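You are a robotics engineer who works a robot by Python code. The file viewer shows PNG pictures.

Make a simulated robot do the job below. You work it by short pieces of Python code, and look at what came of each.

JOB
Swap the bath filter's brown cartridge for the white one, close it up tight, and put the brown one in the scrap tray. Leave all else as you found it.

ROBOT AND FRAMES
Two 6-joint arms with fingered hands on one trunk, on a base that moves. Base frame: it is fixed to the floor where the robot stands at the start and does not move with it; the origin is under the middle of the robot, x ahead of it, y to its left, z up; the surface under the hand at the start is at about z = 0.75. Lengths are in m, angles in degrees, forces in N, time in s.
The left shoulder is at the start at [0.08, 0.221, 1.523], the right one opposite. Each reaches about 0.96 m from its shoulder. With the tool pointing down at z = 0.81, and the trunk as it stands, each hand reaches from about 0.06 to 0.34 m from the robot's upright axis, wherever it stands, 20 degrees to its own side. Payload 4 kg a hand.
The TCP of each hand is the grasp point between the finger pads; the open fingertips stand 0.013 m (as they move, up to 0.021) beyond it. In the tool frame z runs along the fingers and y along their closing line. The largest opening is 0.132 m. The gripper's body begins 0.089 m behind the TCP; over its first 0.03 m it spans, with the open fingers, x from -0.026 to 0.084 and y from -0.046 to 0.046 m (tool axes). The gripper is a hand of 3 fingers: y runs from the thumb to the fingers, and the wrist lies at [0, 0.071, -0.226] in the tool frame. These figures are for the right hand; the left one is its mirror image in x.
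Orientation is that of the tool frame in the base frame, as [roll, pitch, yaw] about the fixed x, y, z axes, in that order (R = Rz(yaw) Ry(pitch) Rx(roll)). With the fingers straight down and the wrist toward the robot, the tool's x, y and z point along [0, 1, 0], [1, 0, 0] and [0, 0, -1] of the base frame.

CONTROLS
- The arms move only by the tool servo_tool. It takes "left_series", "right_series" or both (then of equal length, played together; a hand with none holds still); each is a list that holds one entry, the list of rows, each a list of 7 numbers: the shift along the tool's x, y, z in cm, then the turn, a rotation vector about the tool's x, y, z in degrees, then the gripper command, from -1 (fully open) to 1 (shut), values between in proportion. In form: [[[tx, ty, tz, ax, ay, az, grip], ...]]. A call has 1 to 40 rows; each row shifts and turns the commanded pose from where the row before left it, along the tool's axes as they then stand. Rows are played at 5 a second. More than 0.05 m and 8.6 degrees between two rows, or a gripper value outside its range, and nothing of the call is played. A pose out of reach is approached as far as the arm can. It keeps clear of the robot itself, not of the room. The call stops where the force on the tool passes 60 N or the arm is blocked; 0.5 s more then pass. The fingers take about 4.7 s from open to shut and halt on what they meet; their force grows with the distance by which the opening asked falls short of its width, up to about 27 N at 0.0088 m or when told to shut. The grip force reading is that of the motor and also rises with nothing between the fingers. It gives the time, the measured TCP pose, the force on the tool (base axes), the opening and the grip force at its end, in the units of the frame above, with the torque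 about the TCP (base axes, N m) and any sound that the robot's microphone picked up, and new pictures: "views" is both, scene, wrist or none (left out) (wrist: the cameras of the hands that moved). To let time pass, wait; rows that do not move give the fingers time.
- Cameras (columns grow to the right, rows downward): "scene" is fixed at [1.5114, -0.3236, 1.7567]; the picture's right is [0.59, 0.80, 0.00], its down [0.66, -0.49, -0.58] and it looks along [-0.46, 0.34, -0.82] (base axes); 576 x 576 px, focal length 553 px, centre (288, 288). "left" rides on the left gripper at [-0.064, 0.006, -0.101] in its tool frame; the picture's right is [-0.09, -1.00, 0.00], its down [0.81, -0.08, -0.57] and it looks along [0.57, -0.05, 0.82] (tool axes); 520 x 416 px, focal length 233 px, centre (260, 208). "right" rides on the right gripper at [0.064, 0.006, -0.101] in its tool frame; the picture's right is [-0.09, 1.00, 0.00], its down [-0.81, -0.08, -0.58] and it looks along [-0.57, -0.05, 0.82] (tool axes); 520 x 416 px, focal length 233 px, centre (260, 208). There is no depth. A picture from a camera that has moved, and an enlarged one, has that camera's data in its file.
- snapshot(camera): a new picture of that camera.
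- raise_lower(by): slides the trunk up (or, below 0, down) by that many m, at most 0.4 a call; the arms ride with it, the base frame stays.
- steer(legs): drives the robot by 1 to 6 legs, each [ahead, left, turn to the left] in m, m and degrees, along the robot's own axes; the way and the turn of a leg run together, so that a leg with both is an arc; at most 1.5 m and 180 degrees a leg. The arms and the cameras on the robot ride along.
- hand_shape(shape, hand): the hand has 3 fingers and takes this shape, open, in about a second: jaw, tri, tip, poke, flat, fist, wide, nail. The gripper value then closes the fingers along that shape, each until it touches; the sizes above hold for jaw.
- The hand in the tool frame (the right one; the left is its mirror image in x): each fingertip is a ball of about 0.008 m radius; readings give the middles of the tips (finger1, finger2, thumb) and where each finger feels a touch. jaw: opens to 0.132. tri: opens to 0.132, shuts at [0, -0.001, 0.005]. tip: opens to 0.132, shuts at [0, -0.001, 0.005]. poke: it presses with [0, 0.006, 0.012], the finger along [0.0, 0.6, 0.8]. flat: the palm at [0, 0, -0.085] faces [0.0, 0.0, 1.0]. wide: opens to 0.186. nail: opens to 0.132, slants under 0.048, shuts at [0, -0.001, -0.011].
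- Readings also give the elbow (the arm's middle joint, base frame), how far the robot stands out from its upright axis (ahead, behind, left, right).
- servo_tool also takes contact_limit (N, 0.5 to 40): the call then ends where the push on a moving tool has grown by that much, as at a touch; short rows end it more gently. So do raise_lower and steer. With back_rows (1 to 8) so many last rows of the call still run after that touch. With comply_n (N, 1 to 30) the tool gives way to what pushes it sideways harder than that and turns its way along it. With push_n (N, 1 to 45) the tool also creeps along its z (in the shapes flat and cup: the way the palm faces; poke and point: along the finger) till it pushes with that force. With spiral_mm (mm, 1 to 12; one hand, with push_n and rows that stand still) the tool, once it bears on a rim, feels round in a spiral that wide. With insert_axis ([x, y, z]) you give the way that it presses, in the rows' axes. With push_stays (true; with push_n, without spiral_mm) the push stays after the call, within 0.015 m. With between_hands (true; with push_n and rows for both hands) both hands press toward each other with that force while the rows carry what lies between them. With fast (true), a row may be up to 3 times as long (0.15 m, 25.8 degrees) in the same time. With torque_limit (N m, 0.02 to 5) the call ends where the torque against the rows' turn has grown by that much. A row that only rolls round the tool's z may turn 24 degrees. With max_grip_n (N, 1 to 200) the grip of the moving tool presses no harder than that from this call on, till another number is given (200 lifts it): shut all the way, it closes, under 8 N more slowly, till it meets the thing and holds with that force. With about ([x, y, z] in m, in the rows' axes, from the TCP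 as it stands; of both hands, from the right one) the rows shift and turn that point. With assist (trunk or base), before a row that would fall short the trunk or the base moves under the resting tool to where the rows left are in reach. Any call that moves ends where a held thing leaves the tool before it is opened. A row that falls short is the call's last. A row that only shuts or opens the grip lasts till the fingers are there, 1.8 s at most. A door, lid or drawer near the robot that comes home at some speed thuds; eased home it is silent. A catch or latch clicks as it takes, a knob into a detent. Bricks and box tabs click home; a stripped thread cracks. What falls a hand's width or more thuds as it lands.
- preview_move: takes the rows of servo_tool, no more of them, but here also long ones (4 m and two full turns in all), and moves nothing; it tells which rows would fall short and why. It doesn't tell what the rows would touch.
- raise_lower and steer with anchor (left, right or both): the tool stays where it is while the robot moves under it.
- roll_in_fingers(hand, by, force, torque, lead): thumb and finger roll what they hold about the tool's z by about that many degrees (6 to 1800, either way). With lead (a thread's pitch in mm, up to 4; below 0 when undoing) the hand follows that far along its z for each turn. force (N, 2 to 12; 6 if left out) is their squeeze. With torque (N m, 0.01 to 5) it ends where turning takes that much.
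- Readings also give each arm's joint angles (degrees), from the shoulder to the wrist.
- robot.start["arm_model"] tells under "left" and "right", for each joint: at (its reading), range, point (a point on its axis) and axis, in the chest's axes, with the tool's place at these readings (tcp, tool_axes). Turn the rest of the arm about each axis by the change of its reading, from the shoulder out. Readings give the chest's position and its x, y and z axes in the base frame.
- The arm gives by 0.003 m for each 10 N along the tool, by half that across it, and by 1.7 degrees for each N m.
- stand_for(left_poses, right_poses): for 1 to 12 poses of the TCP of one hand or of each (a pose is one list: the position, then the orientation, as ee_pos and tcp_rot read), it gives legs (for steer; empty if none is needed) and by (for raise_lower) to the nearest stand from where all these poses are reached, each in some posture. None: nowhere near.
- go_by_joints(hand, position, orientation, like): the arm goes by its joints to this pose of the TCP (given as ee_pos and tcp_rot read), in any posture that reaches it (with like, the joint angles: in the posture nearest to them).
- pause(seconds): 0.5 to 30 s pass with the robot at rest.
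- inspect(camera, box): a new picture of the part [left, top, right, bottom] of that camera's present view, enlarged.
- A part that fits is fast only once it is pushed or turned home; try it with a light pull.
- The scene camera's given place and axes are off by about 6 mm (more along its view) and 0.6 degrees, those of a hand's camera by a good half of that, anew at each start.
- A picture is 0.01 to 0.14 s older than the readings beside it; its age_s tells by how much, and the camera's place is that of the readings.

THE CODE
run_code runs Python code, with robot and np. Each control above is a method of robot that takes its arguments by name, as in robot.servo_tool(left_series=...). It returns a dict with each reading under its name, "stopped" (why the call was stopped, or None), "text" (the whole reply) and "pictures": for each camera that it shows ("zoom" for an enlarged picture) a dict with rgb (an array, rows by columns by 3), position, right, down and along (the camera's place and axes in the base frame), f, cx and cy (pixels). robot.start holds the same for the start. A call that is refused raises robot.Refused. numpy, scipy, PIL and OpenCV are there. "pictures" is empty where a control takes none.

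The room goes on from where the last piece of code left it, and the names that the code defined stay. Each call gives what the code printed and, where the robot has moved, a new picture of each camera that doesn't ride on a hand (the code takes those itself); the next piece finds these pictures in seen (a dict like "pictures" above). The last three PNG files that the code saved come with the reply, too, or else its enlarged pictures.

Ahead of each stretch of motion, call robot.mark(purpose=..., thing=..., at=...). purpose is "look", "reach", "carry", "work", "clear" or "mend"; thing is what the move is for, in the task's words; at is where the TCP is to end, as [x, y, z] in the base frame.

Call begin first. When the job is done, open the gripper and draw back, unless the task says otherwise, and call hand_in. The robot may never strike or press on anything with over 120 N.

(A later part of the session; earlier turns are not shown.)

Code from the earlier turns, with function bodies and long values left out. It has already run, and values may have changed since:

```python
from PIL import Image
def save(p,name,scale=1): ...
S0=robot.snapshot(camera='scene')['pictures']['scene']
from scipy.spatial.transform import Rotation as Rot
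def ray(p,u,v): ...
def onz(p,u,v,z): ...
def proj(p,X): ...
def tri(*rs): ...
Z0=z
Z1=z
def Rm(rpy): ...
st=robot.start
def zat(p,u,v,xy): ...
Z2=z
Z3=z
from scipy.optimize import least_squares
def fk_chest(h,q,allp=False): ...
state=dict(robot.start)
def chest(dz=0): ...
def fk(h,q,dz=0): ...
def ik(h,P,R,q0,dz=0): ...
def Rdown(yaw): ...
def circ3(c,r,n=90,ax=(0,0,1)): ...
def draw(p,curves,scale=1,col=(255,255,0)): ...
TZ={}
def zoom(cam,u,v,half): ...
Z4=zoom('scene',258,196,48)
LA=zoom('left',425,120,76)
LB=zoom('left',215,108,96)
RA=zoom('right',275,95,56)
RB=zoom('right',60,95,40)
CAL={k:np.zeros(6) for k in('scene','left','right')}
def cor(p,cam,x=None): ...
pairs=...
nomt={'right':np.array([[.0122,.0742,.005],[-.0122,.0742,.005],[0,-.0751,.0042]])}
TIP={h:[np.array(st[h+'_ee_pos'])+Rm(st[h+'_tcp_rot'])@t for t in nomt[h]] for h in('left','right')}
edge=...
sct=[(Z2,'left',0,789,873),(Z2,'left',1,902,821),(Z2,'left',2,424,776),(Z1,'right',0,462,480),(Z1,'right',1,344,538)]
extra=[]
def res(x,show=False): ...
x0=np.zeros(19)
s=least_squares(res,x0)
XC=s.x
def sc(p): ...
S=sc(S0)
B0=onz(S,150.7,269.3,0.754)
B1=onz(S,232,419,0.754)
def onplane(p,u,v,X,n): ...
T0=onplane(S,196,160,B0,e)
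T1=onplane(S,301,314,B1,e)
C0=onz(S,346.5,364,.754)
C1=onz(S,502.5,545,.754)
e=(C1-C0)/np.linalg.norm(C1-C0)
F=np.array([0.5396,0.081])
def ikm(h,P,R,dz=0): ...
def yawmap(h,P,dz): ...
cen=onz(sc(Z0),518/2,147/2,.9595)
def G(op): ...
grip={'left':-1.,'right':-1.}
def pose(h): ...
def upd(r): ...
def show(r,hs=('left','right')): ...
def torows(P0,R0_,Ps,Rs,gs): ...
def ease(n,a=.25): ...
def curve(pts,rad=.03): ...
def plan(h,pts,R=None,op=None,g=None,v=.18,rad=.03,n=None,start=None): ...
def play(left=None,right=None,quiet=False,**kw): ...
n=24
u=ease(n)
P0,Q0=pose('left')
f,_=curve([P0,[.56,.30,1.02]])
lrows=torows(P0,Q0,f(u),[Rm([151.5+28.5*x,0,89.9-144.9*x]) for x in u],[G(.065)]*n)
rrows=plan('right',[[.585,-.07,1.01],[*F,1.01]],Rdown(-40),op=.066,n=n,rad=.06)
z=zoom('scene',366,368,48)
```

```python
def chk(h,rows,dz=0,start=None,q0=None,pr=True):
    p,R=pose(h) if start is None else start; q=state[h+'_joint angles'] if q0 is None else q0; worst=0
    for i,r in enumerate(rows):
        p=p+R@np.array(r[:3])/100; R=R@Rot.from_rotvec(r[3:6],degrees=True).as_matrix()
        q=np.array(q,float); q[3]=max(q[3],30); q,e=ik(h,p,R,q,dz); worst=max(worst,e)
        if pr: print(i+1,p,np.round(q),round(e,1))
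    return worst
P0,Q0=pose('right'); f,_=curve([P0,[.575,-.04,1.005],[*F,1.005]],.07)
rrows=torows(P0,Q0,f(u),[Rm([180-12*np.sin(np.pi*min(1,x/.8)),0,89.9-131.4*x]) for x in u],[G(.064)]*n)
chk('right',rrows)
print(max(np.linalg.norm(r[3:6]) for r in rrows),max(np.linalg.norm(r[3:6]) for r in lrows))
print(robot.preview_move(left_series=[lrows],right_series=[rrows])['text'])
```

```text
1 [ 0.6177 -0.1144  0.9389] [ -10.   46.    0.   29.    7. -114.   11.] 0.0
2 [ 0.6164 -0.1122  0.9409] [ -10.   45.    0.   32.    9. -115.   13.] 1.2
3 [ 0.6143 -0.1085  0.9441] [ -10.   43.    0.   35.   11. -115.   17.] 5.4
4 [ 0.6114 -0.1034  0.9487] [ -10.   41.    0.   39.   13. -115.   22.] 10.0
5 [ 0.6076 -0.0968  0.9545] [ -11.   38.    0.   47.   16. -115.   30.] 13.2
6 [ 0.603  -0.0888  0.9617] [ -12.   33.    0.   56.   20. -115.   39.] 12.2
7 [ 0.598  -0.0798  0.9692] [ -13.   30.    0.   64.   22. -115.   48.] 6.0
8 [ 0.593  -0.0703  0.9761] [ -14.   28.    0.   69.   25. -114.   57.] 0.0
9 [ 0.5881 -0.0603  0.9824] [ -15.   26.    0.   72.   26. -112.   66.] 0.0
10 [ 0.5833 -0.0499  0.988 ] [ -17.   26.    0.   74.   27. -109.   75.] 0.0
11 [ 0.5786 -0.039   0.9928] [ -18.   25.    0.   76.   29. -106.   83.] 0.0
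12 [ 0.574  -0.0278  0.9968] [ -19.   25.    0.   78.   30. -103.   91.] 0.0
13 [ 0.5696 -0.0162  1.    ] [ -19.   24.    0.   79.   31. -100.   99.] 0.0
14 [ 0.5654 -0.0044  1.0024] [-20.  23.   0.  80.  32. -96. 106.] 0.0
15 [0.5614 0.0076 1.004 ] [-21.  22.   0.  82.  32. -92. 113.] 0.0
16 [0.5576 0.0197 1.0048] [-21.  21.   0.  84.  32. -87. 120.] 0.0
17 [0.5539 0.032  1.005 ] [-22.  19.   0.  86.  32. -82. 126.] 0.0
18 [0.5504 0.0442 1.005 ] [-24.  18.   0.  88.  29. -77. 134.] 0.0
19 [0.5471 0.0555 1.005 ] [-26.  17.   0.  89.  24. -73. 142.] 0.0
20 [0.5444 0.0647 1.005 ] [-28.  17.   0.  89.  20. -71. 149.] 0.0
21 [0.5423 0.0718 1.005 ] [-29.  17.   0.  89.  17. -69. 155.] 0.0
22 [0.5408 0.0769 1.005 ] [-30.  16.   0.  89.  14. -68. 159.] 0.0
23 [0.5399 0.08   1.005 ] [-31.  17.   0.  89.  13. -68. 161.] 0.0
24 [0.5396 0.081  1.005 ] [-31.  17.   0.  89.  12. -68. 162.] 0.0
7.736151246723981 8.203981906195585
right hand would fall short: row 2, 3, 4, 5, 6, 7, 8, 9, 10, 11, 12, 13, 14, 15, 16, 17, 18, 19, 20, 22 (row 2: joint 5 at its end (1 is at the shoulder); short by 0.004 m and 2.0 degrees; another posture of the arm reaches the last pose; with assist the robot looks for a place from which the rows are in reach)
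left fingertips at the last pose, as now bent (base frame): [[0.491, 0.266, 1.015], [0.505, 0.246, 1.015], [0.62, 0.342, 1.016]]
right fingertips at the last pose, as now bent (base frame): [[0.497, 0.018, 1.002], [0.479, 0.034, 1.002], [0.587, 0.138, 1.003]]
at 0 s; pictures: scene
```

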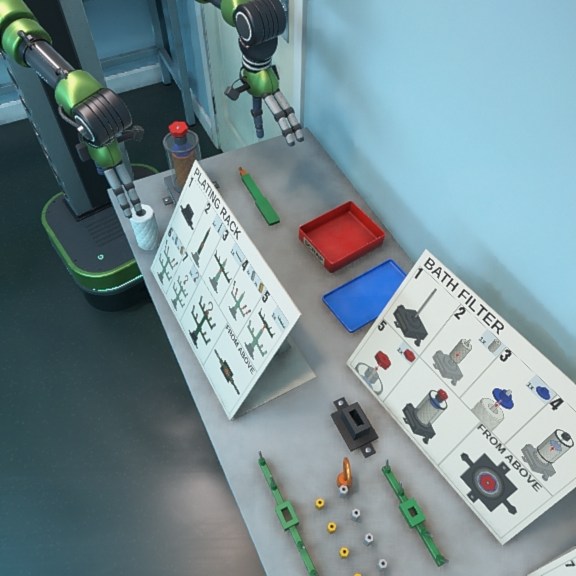

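```python
up=u**1.5
f,_=curve([P0,[.59,-.05,1.005],[*F,1.005]],.07)
rrows=torows(P0,Q0,f(up),[Rm([180-15*np.sin(np.pi*min(1,x/.8)**.7),0,89.9-131.4*x]) for x in u],[G(.064)]*n)
chk('right',rrows)
print(max(np.linalg.norm(r[3:6]) for r in rrows))
r=robot.preview_move(left_series=[lrows],right_series=[rrows]);print(r['text'])
print(robot.preview_move(right_series=[rrows])['text'])
```

```text
1 [ 0.6181 -0.1151  0.9383] [ -10.   44.    0.   33.    7. -115.   11.] 0.0
2 [ 0.6179 -0.1147  0.9387] [ -10.   42.    0.   37.    8. -115.   14.] 2.4
3 [ 0.6175 -0.1138  0.9396] [ -10.   39.    0.   44.   10. -115.   17.] 3.9
4 [ 0.6168 -0.112   0.9415] [ -10.   35.    0.   50.   11. -115.   22.] 3.0
5 [ 0.6155 -0.109   0.9445] [ -11.   32.    0.   57.   14. -115.   29.] 0.0
6 [ 0.6136 -0.1046  0.9491] [ -11.   30.    0.   61.   16. -113.   37.] 0.0
7 [ 0.6111 -0.0989  0.9549] [ -12.   28.    0.   65.   18. -112.   45.] 0.0
8 [ 0.6083 -0.0924  0.9614] [ -13.   27.    0.   67.   20. -110.   54.] 0.0
9 [ 0.6051 -0.0849  0.9682] [ -14.   27.    0.   69.   22. -109.   62.] 0.0
10 [ 0.6015 -0.0763  0.9751] [ -14.   27.    0.   71.   24. -107.   71.] 0.0
11 [ 0.5975 -0.0666  0.9817] [ -15.   27.    0.   72.   27. -105.   79.] 0.0
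12 [ 0.593  -0.0558  0.988 ] [ -15.   26.    0.   74.   29. -103.   87.] 0.0
13 [ 0.5882 -0.0439  0.9936] [ -16.   25.    0.   76.   31. -100.   95.] 0.0
14 [ 0.583  -0.031   0.9982] [-16.  24.   0.  78.  32. -97. 102.] 0.0
15 [ 0.5775 -0.0171  1.0018] [-17.  23.   0.  80.  33. -93. 110.] 0.0
16 [ 0.5717 -0.0023  1.0041] [-18.  21.   0.  83.  33. -88. 117.] 0.0
17 [0.5657 0.0132 1.0049] [-20.  19.   0.  85.  33. -83. 124.] 0.0
18 [0.5595 0.0294 1.005 ] [-22.  18.   0.  87.  29. -78. 132.] 0.0
19 [0.5536 0.0447 1.005 ] [-25.  17.   0.  88.  25. -74. 141.] 0.0
20 [0.5486 0.0575 1.005 ] [-27.  17.   0.  89.  21. -71. 148.] 0.0
21 [0.5447 0.0677 1.005 ] [-29.  17.   0.  89.  17. -69. 154.] 0.0
22 [0.5419 0.075  1.005 ] [-30.  17.   0.  89.  14. -68. 158.] 0.0
23 [0.5402 0.0795 1.005 ] [-31.  17.   0.  89.  13. -68. 161.] 0.0
24 [0.5396 0.081  1.005 ] [-31.  17.   0.  89.  12. -68. 162.] 0.0
7.656540122735987
every row is in reach
left fingertips at the last pose, as now bent (base frame): [[0.491, 0.266, 1.015], [0.505, 0.246, 1.015], [0.62, 0.342, 1.016]]
right fingertips at the last pose, as now bent (base frame): [[0.497, 0.018, 1.002], [0.479, 0.034, 1.002], [0.587, 0.137, 1.003]]
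every row is in reach
right fingertips at the last pose, as now bent (base frame): [[0.497, 0.018, 1.002], [0.479, 0.034, 1.002], [0.587, 0.137, 1.003]]
at 0 s; pictures: scene
```

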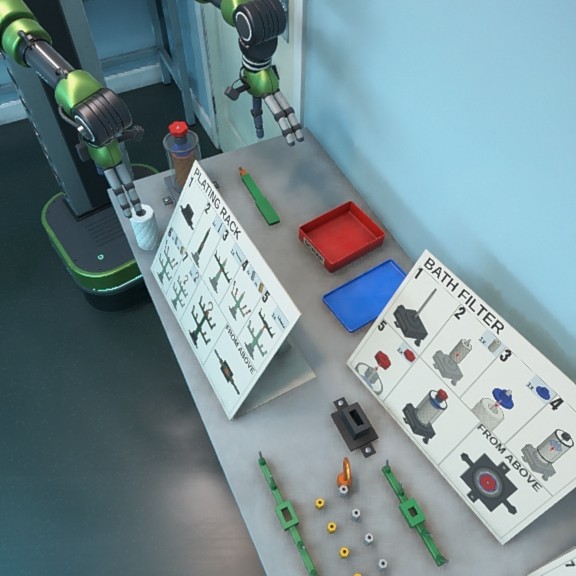

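```python
P0,Q0=pose('left'); f,_=curve([P0,[.55,.30,.99]])
lrows=torows(P0,Q0,f(u),[Rm([151.5+28.5*x,0,89.9-144.9*x]) for x in u],[G(.06)]*n)
t=robot.preview_move(left_series=[lrows],right_series=[rrows])['text']; print(t)
assert 'every row' in t
robot.mark(purpose='reach',thing="bath filter's red knob",at=[*F.tolist(),1.005])
r=play(left=lrows,right=rrows,views='wrist'); print(r['text'])
L1=r['pictures']['left'];R1=r['pictures']['right']
def model(c): return [circ3([*c,.9595],.021),circ3([*c,.9595],.004),circ3([*c,.92],.0425),circ3([*c,.782],.0425)]
Image.fromarray(draw(cor(L1,'left'),model(F),2)).save('a.png');Image.fromarray(draw(cor(R1,'right'),model(F),2)).save('b.png')
```

```text
every row is in reach
left fingertips at the last pose, as now bent (base frame): [[0.481, 0.266, 0.985], [0.495, 0.247, 0.985], [0.61, 0.342, 0.986]]
right fingertips at the last pose, as now bent (base frame): [[0.497, 0.018, 1.002], [0.479, 0.034, 1.002], [0.587, 0.137, 1.003]]
t 6.1 stopped None trunk [-0.775, 0.065] {}
  left {'ee_pos': [0.549, 0.2979, 0.9887], 'tcp_rot': [-179.9, -0.1, -54.8], 'force': [0.1, -0.6, 0.0], 'moment': [-0.01, 0.02, 0.0], 'opening': 0.0595, 'gripper_force': 0.1, 'fingertips': [[-0.0116, 0.0376, 0.0055], [0.0124, 0.0376, 0.0043], [0.0004, -0.0398, 0.0045]], 'joint angles': [5.0, 5.2, 0.0, 101.9, -19.9, -72.0, -149.6]}
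  right {'ee_pos': [0.5295, 0.0713, 1.0101], 'tcp_rot': [177.2, 4.3, -35.8], 'force': [-0.3, -0.7, 0.3], 'moment': [0.02, 0.02, -0.01], 'opening': 0.063, 'gripper_force': 0.1, 'fingertips': [[0.012, 0.0404, 0.0048], [-0.0119, 0.0399, 0.0042], [-0.0002, -0.0407, 0.0033]], 'joint angles': [-28.7, 17.1, 0.0, 90.0, 19.1, -74.6, 156.2]}
time_s: 6.1
left_ee_pos: [0.549, 0.2979, 0.9887]
left_tcp_rot: [-179.9, -0.1, -54.8]
left_force: [0.1, -0.6, 0.0]
left_moment: [-0.01, 0.02, 0.0]
left_opening: 0.0595
left_gripper_force: 0.1
left_shape: jaw
left_fingertips: [[-0.0116, 0.0376, 0.0055], [0.0124, 0.0376, 0.0043], [0.0004, -0.0398, 0.0045]]
left_joint angles: [5.0, 5.2, 0.0, 101.9, -19.9, -72.0, -149.6]
left_elbow: [0.1502, 0.2269, 1.1476]
right_ee_pos: [0.5295, 0.0713, 1.0101]
right_tcp_rot: [177.2, 4.3, -35.8]
right_force: [-0.3, -0.7, 0.3]
right_moment: [0.02, 0.02, -0.01]
right_opening: 0.063
right_gripper_force: 0.1
right_shape: jaw
right_fingertips: [[0.012, 0.0404, 0.0048], [-0.0119, 0.0399, 0.0042], [-0.0002, -0.0407, 0.0033]]
right_joint angles: [-28.7, 17.1, 0.0, 90.0, 19.1, -74.6, 156.2]
right_elbow: [0.2101, -0.1506, 1.1742]
left joints allow a turn about the tool's z of: [20.0, -80.0]
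right joints allow a turn about the tool's z of: [10.0, -80.0]
trunk travel left (down, up): [-0.775, 0.065]
robot x, y, heading: [-0.0017, -0.0003, -0.1]
stands out: [0.615, 0.29, 0.373, 0.317]
chest position: [0.0035, 0.0014, 1.5212]
chest axes: [[1.0, 0.0, -0.0022], [0.0, 1.0, -0.0007], [0.0022, 0.0007, 1.0]]
at 6 s; pictures: scene, a.png, b.png
```

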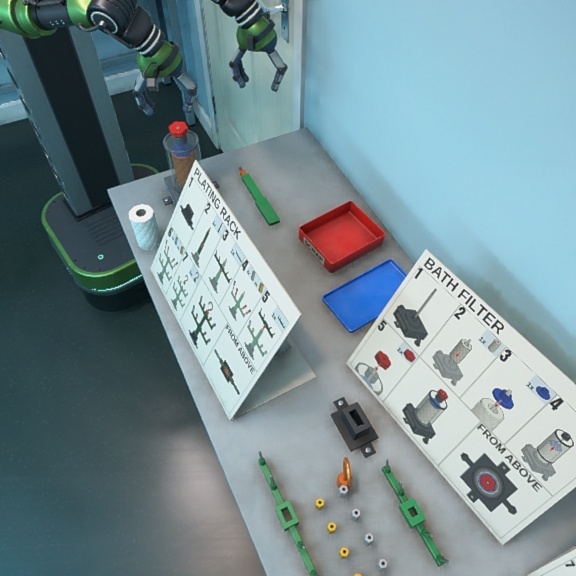

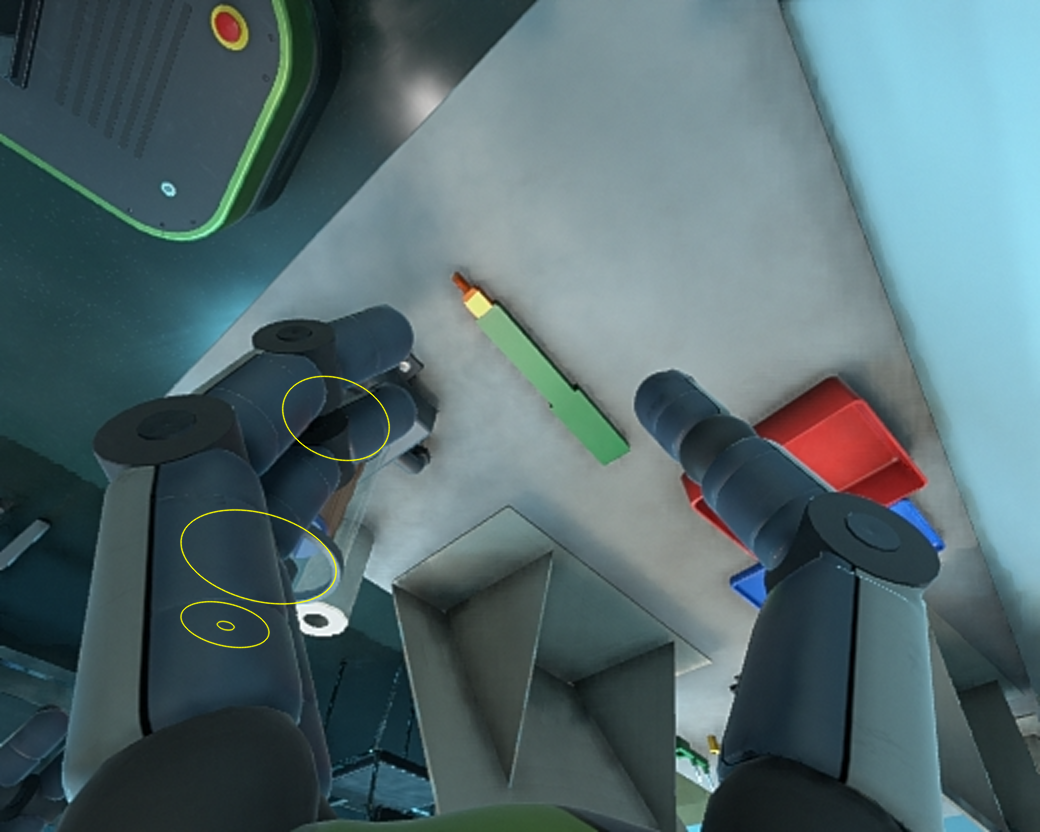

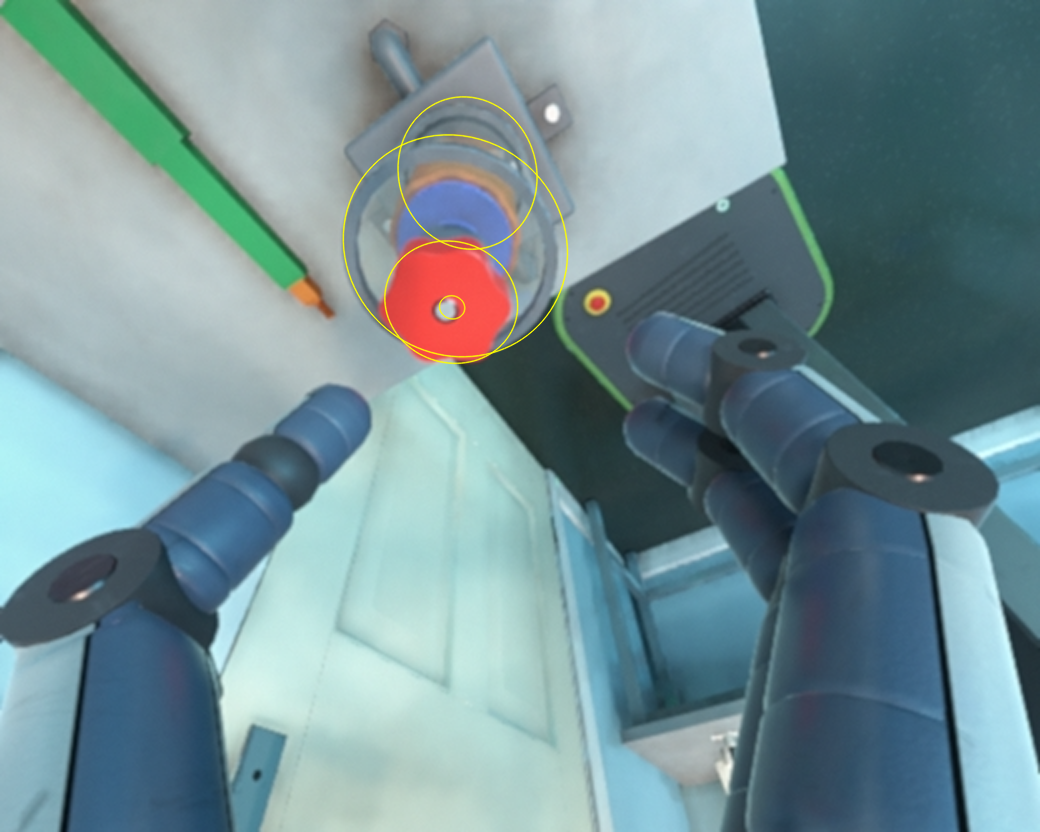

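```python
st1=dict(state)
RC=zoom('right',226,135,52); RD=zoom('right',180,85,85); RE=zoom('right',335,70,56)
LC=zoom('left',255,190,60); LD=zoom('left',190,280,60)
Image.fromarray(np.vstack([draw(RC,[],2),draw(RD,[],2)])).save('a.png')
Image.fromarray(np.vstack([draw(RE,[],2),draw(LC,[],2)])).save('b.png')
Z5=zoom('scene',148,218,48)
Image.fromarray(np.vstack([draw(LD,[],2),draw(Z5,[],2)[200:1032,:1040]])).save('c.png')
```

```text
at 6 s; pictures: a.png, b.png, c.png
```

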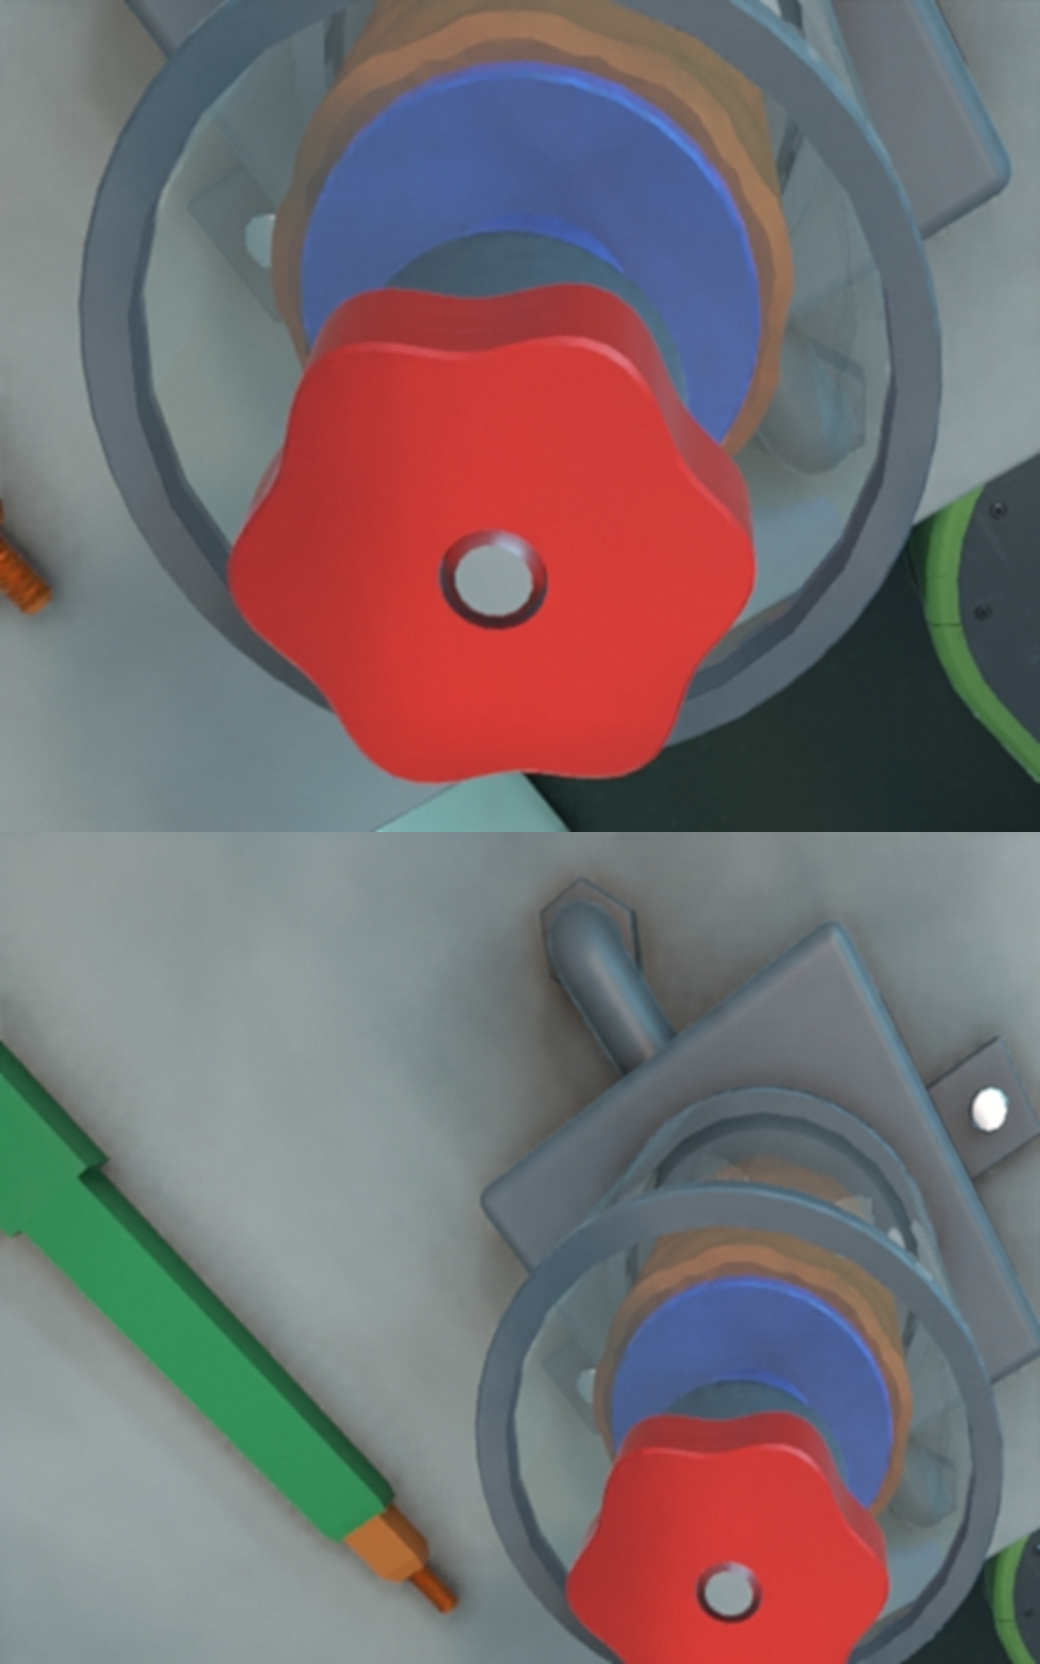

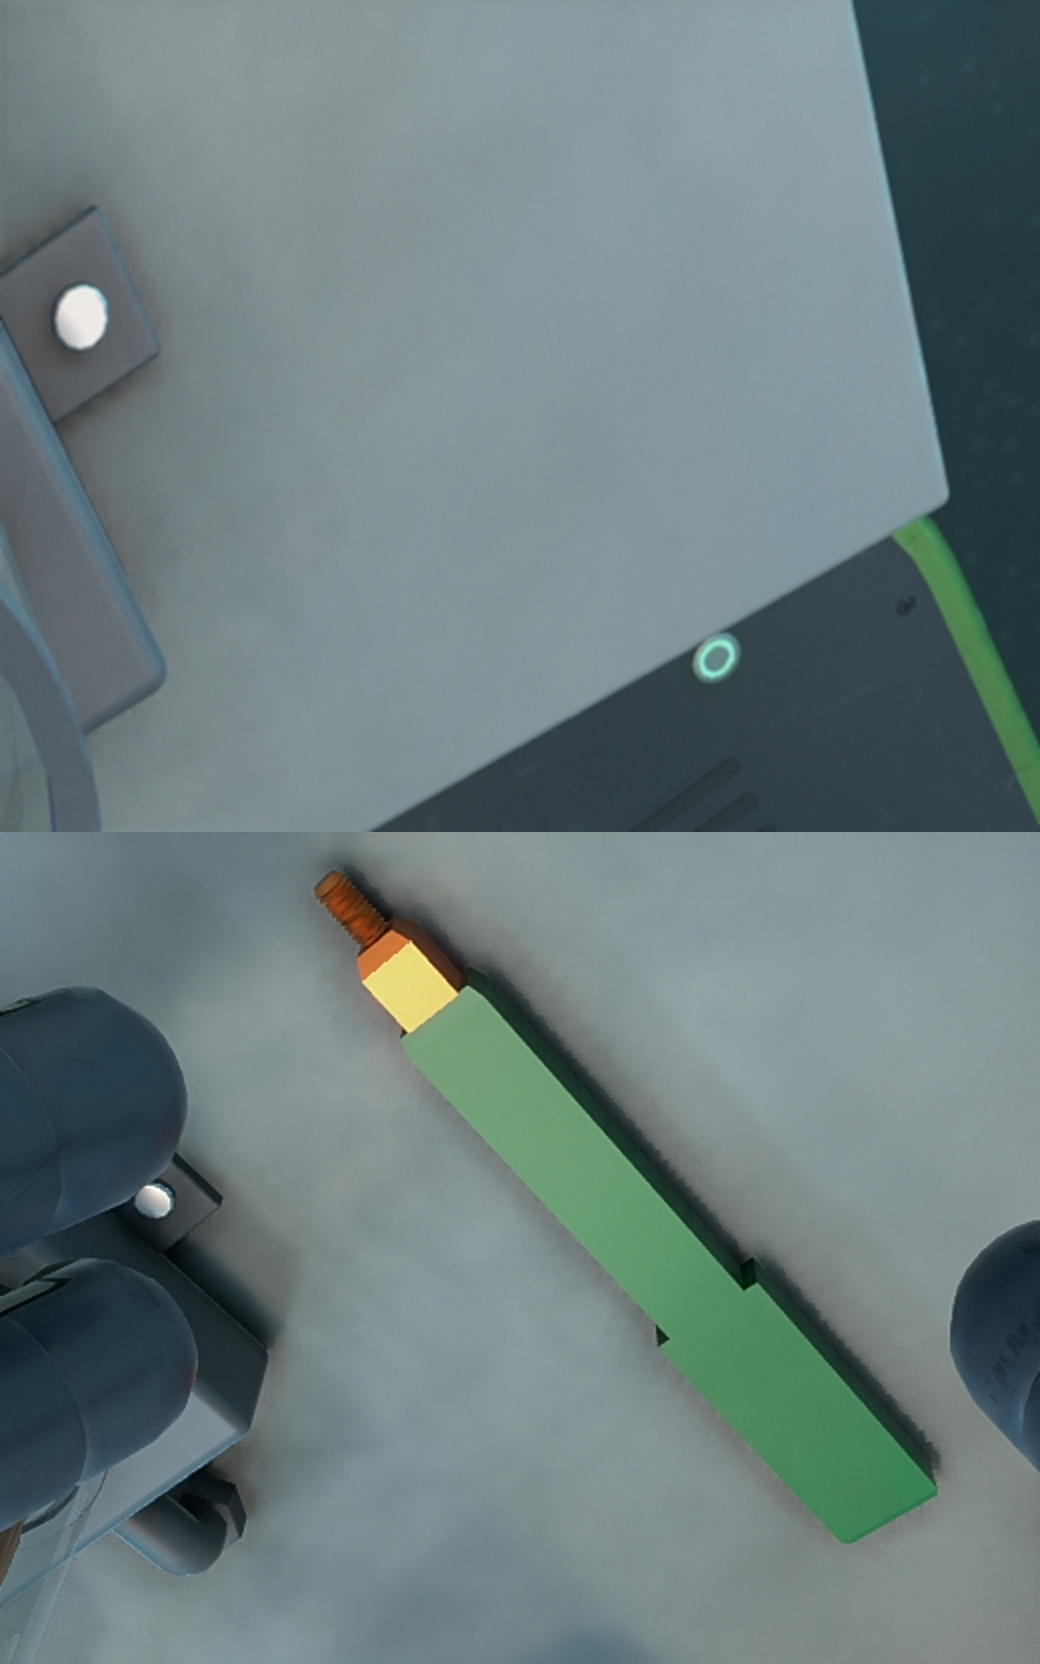

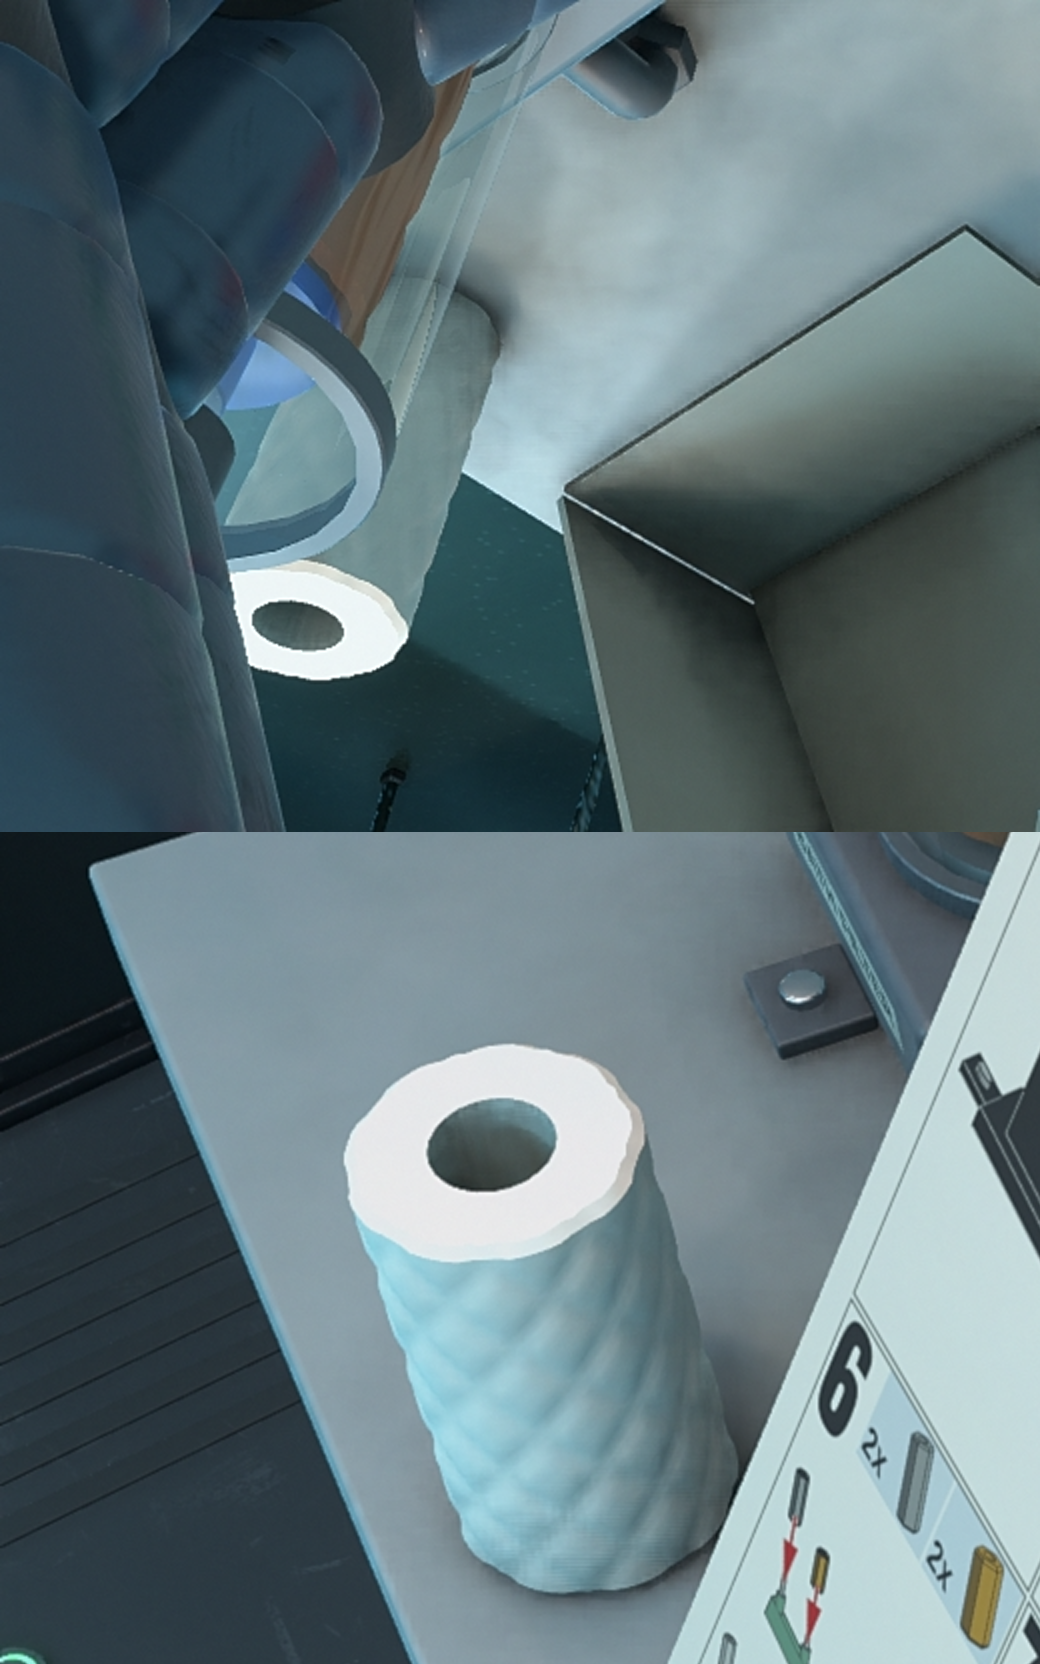

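```python
pairs['rod']=[('scene',Z0,518,144.5),('right',RC,494,580)]
pairs['bo0']=[('scene',Z0,383,1015),('right',RE,81,317)]
pairs['bo1']=[('scene',Z4,52,431),('left',LC,154,368),('right',RC,268,240)]
pairs['s1']+=[('right',RD,91,335),('left',LC,660,514)]
pairs['s2']+=[('right',RD,9,403),('left',LC,757,451)]
pairs['tc']+=[('right',RE,947,499)]
pairs['w']+=[('left',LD,298,626)]
def ex1(C,PT,show):
    d=(PT['rod']-(PT['bo0']+PT['bo1'])/2)[:2]*1000; dz=(PT['bo0'][2]-PT['bo1'][2])*1000
    if show: print('axis',d,dz)
    return [*(d/.4),dz/.5]
extra.append(ex1)
s=least_squares(res,XC); print(s.x,s.cost); res(s.x,True)
XC=s.x; CAL.update(scene=XC[:6],left=XC[6:12],right=XC[12:18])
ROD=tri(*[ray(cor(p,c),u_/2,v_/2) for c,p,u_,v_ in pairs['rod']])[0]; F=ROD[:2]; zt=ROD[2]
def model(c,zt): return [circ3([*c,zt+dz],r_) for dz,r_ in[(-.0005,.021),(-.0135,.021),(0,.003),(-.04,.0425),(-.04,.016),(-.018,.016),(-.066,.0245),(-.07,.0275),(-.066,.011),(-.175,.0425)]]
Image.fromarray(draw(sc(Z0),model(F,zt),2)).save('a.png')
Image.fromarray(draw(cor(RC,'right'),model(F,zt),2)).save('b.png')
```

```text
[ -5.991   -0.4508 -12.7479   0.3748   0.1767  -0.1159   2.3825   0.866
  -2.1661   0.1282  -0.8115  -0.2277   4.4902  -2.8988   7.8962   0.592
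   0.0733   0.2132   8.4561] 51.373602829803446
s1 [0.6692 0.1943 0.7629] [0.31 0.52 0.7  0.45]
s2 [0.6748 0.2234 0.7634] [0.26 0.4  0.02 0.28]
t0 [0.8263 0.2137 0.7907] [1.14 1.14]
t1 [0.9543 0.21   0.7897] [0.58 0.58]
t2 [0.9598 0.3638 0.7912] [0.8 0.8]
t3 [0.8313 0.3675 0.7893] [0.18 0.18]
b0 [0.9996 0.1474 0.7612] [1.32 1.32]
b1 [1.1034 0.1418 0.762 ] [0.38 0.38]
b3 [1.0105 0.3406 0.7629] [0.76 0.76]
w [ 0.6218 -0.0805  0.851 ] [0.43 0.05 0.46]
tc [ 0.4003 -0.0849  0.7513] [0.19 0.51 0.34]
bc [ 0.7006 -0.12    0.755 ] [0.07 0.07]
rod [0.5412 0.082  0.9612] [0.52 0.52]
bo0 [0.5301 0.0188 0.759 ] [0.08 0.08]
bo1 [0.5534 0.1455 0.7591] [0.23 0.16 0.21]
left 0 -0.02; left 0 -0.34; left 0 -0.84; left 1 -0.23; left 1 0.46; left 1 0.28; left 2 0.24; left 2 0.35; left 2 0.48; right 0 -0.15; right 0 -0.23; right 0 -0.43; right 1 -0.3; right 1 0.23; right 1 0.39; right 2 -0.58; right 2 -0.11; right 2 0.76; left 0 [0.0197 0.2127 0.136 ]
left 1 [-0.4352 -0.1472  0.3077]
left 2 [ 0.0517 -0.1175 -0.1339]
right 0 [-0.5577  0.5665  0.7049]
right 1 [ 0.732   0.3611 -0.6318]
axis [-0.5682 -0.2359] -0.05780144891787131
at 6 s; pictures: a.png, b.png
```

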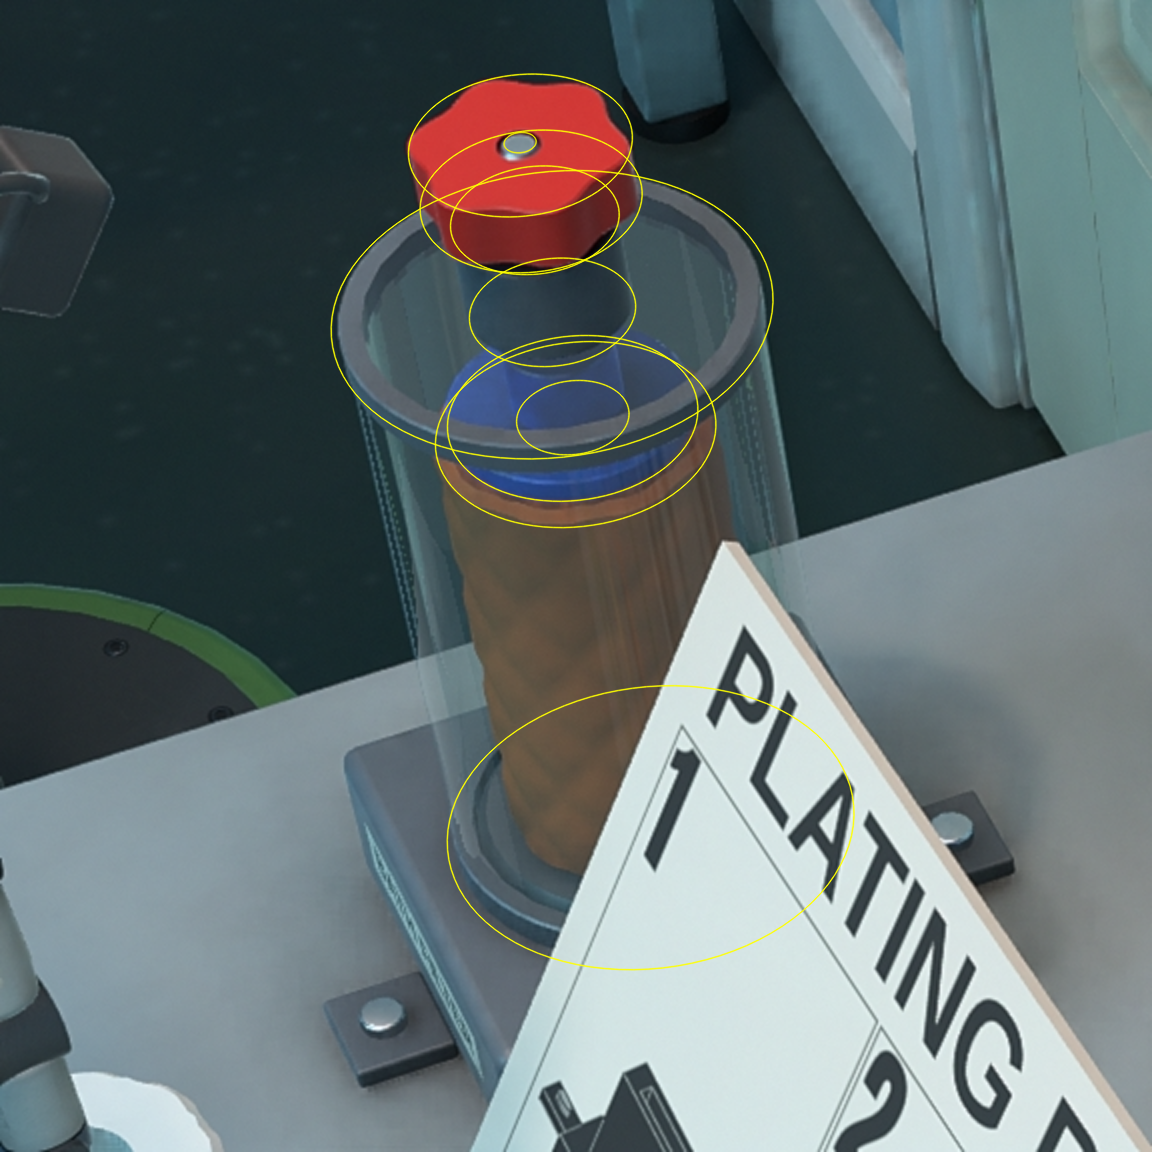

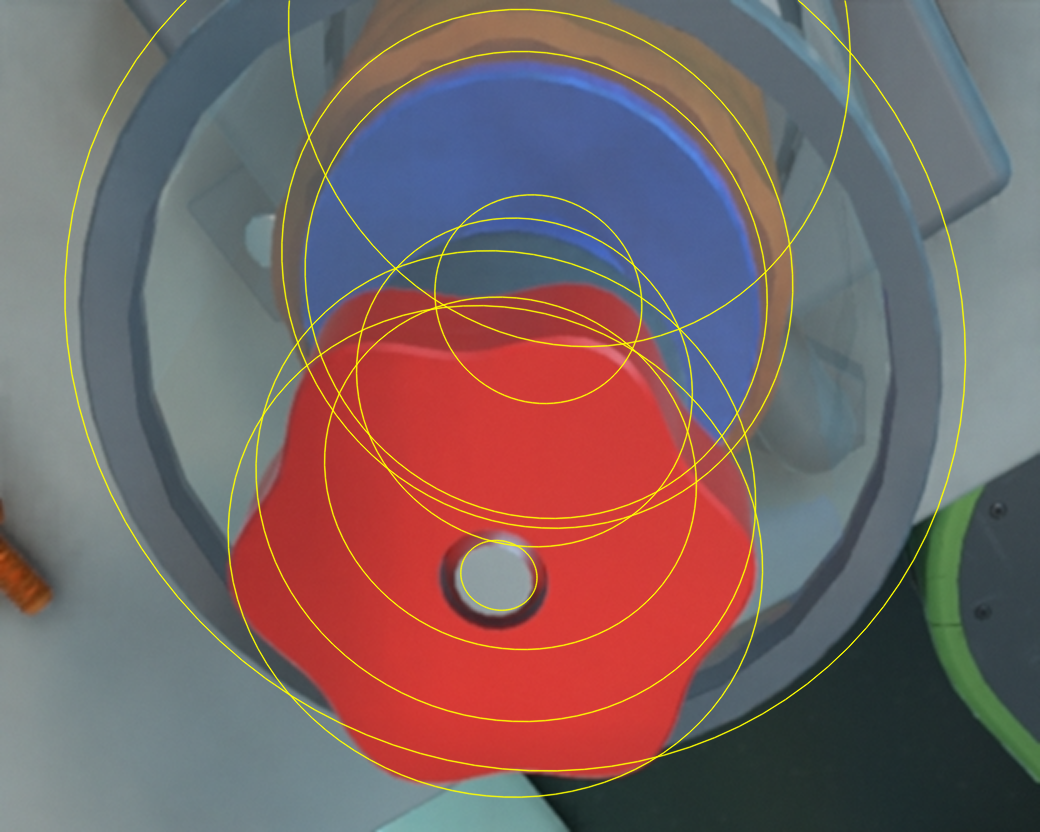

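```python
pc=cor(RC,'right'); cen=onz(pc,247,290,.9605); print(cen)
for u_,v_ in[(230,575),(340,349),(612,348),(755,562),(640,768),(400,777)]:
    d=onz(pc,u_/2,v_/2,.9605)-cen; print(np.degrees(np.arctan2(d[1],d[0])).round(1)%60,np.linalg.norm(d).round(4))
F=np.array([.5412,.0823]); ZK=.9585
rows=plan('right',[[*F,.99],[*F,ZK]],Rdown(-11.5),op=.05,v=.06,rad=.015)
g=rows[-1][6]
print(robot.preview_move(right_series=[rows+[[0,0,0,0,0,-15,g]]*7+[[0,0,0,0,0,15,g]]*9])['text'])
robot.mark(purpose='reach',thing="bath filter's red knob",at=[*F.tolist(),ZK])
r=play(right=rows,views='wrist')
RF=zoom('right',250,195,80); Image.fromarray(draw(cor(RF,'right'),model(F,zt)[:3],2)).save('a.png')
def zk(): return robot.inspect(camera='scene',box=[132,85,228,181])['pictures']['zoom']
Zk=zk(); save(Zk,'b.png',2)
```

```text
[0.541  0.0828 0.9605]
46.2 0.0207
45.7 0.0209
49.099999999999994 0.0211
51.69999999999999 0.0209
50.0 0.0209
50.400000000000006 0.0205
right hand would fall short: row 14 (row 14: joint 5 at its end (1 is at the shoulder); short by 0.001 m and 12.0 degrees; another posture of the arm reaches the last pose; with assist the robot looks for a place from which the rows are in reach)
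right fingertips at the last pose, as now bent (base frame): [[0.523, 0.044, 0.953], [0.505, 0.06, 0.953], [0.568, 0.113, 0.954]]
t 7.9 stopped None trunk [-0.775, 0.065] {}
  right {'ee_pos': [0.5406, 0.0807, 0.9589], 'tcp_rot': [179.8, -0.1, -11.4], 'force': [-0.1, -1.5, 0.3], 'moment': [0.0, -0.02, 0.01], 'opening': 0.0506, 'gripper_force': 0.1, 'fingertips': [[0.012, 0.0331, 0.0048], [-0.012, 0.0335, 0.0046], [0.0, -0.0337, 0.0044]], 'joint angles': [-27.8, 18.9, 0.0, 78.4, 31.4, -72.1, 126.1]}
at 8 s; pictures: scene, a.png, b.png
```

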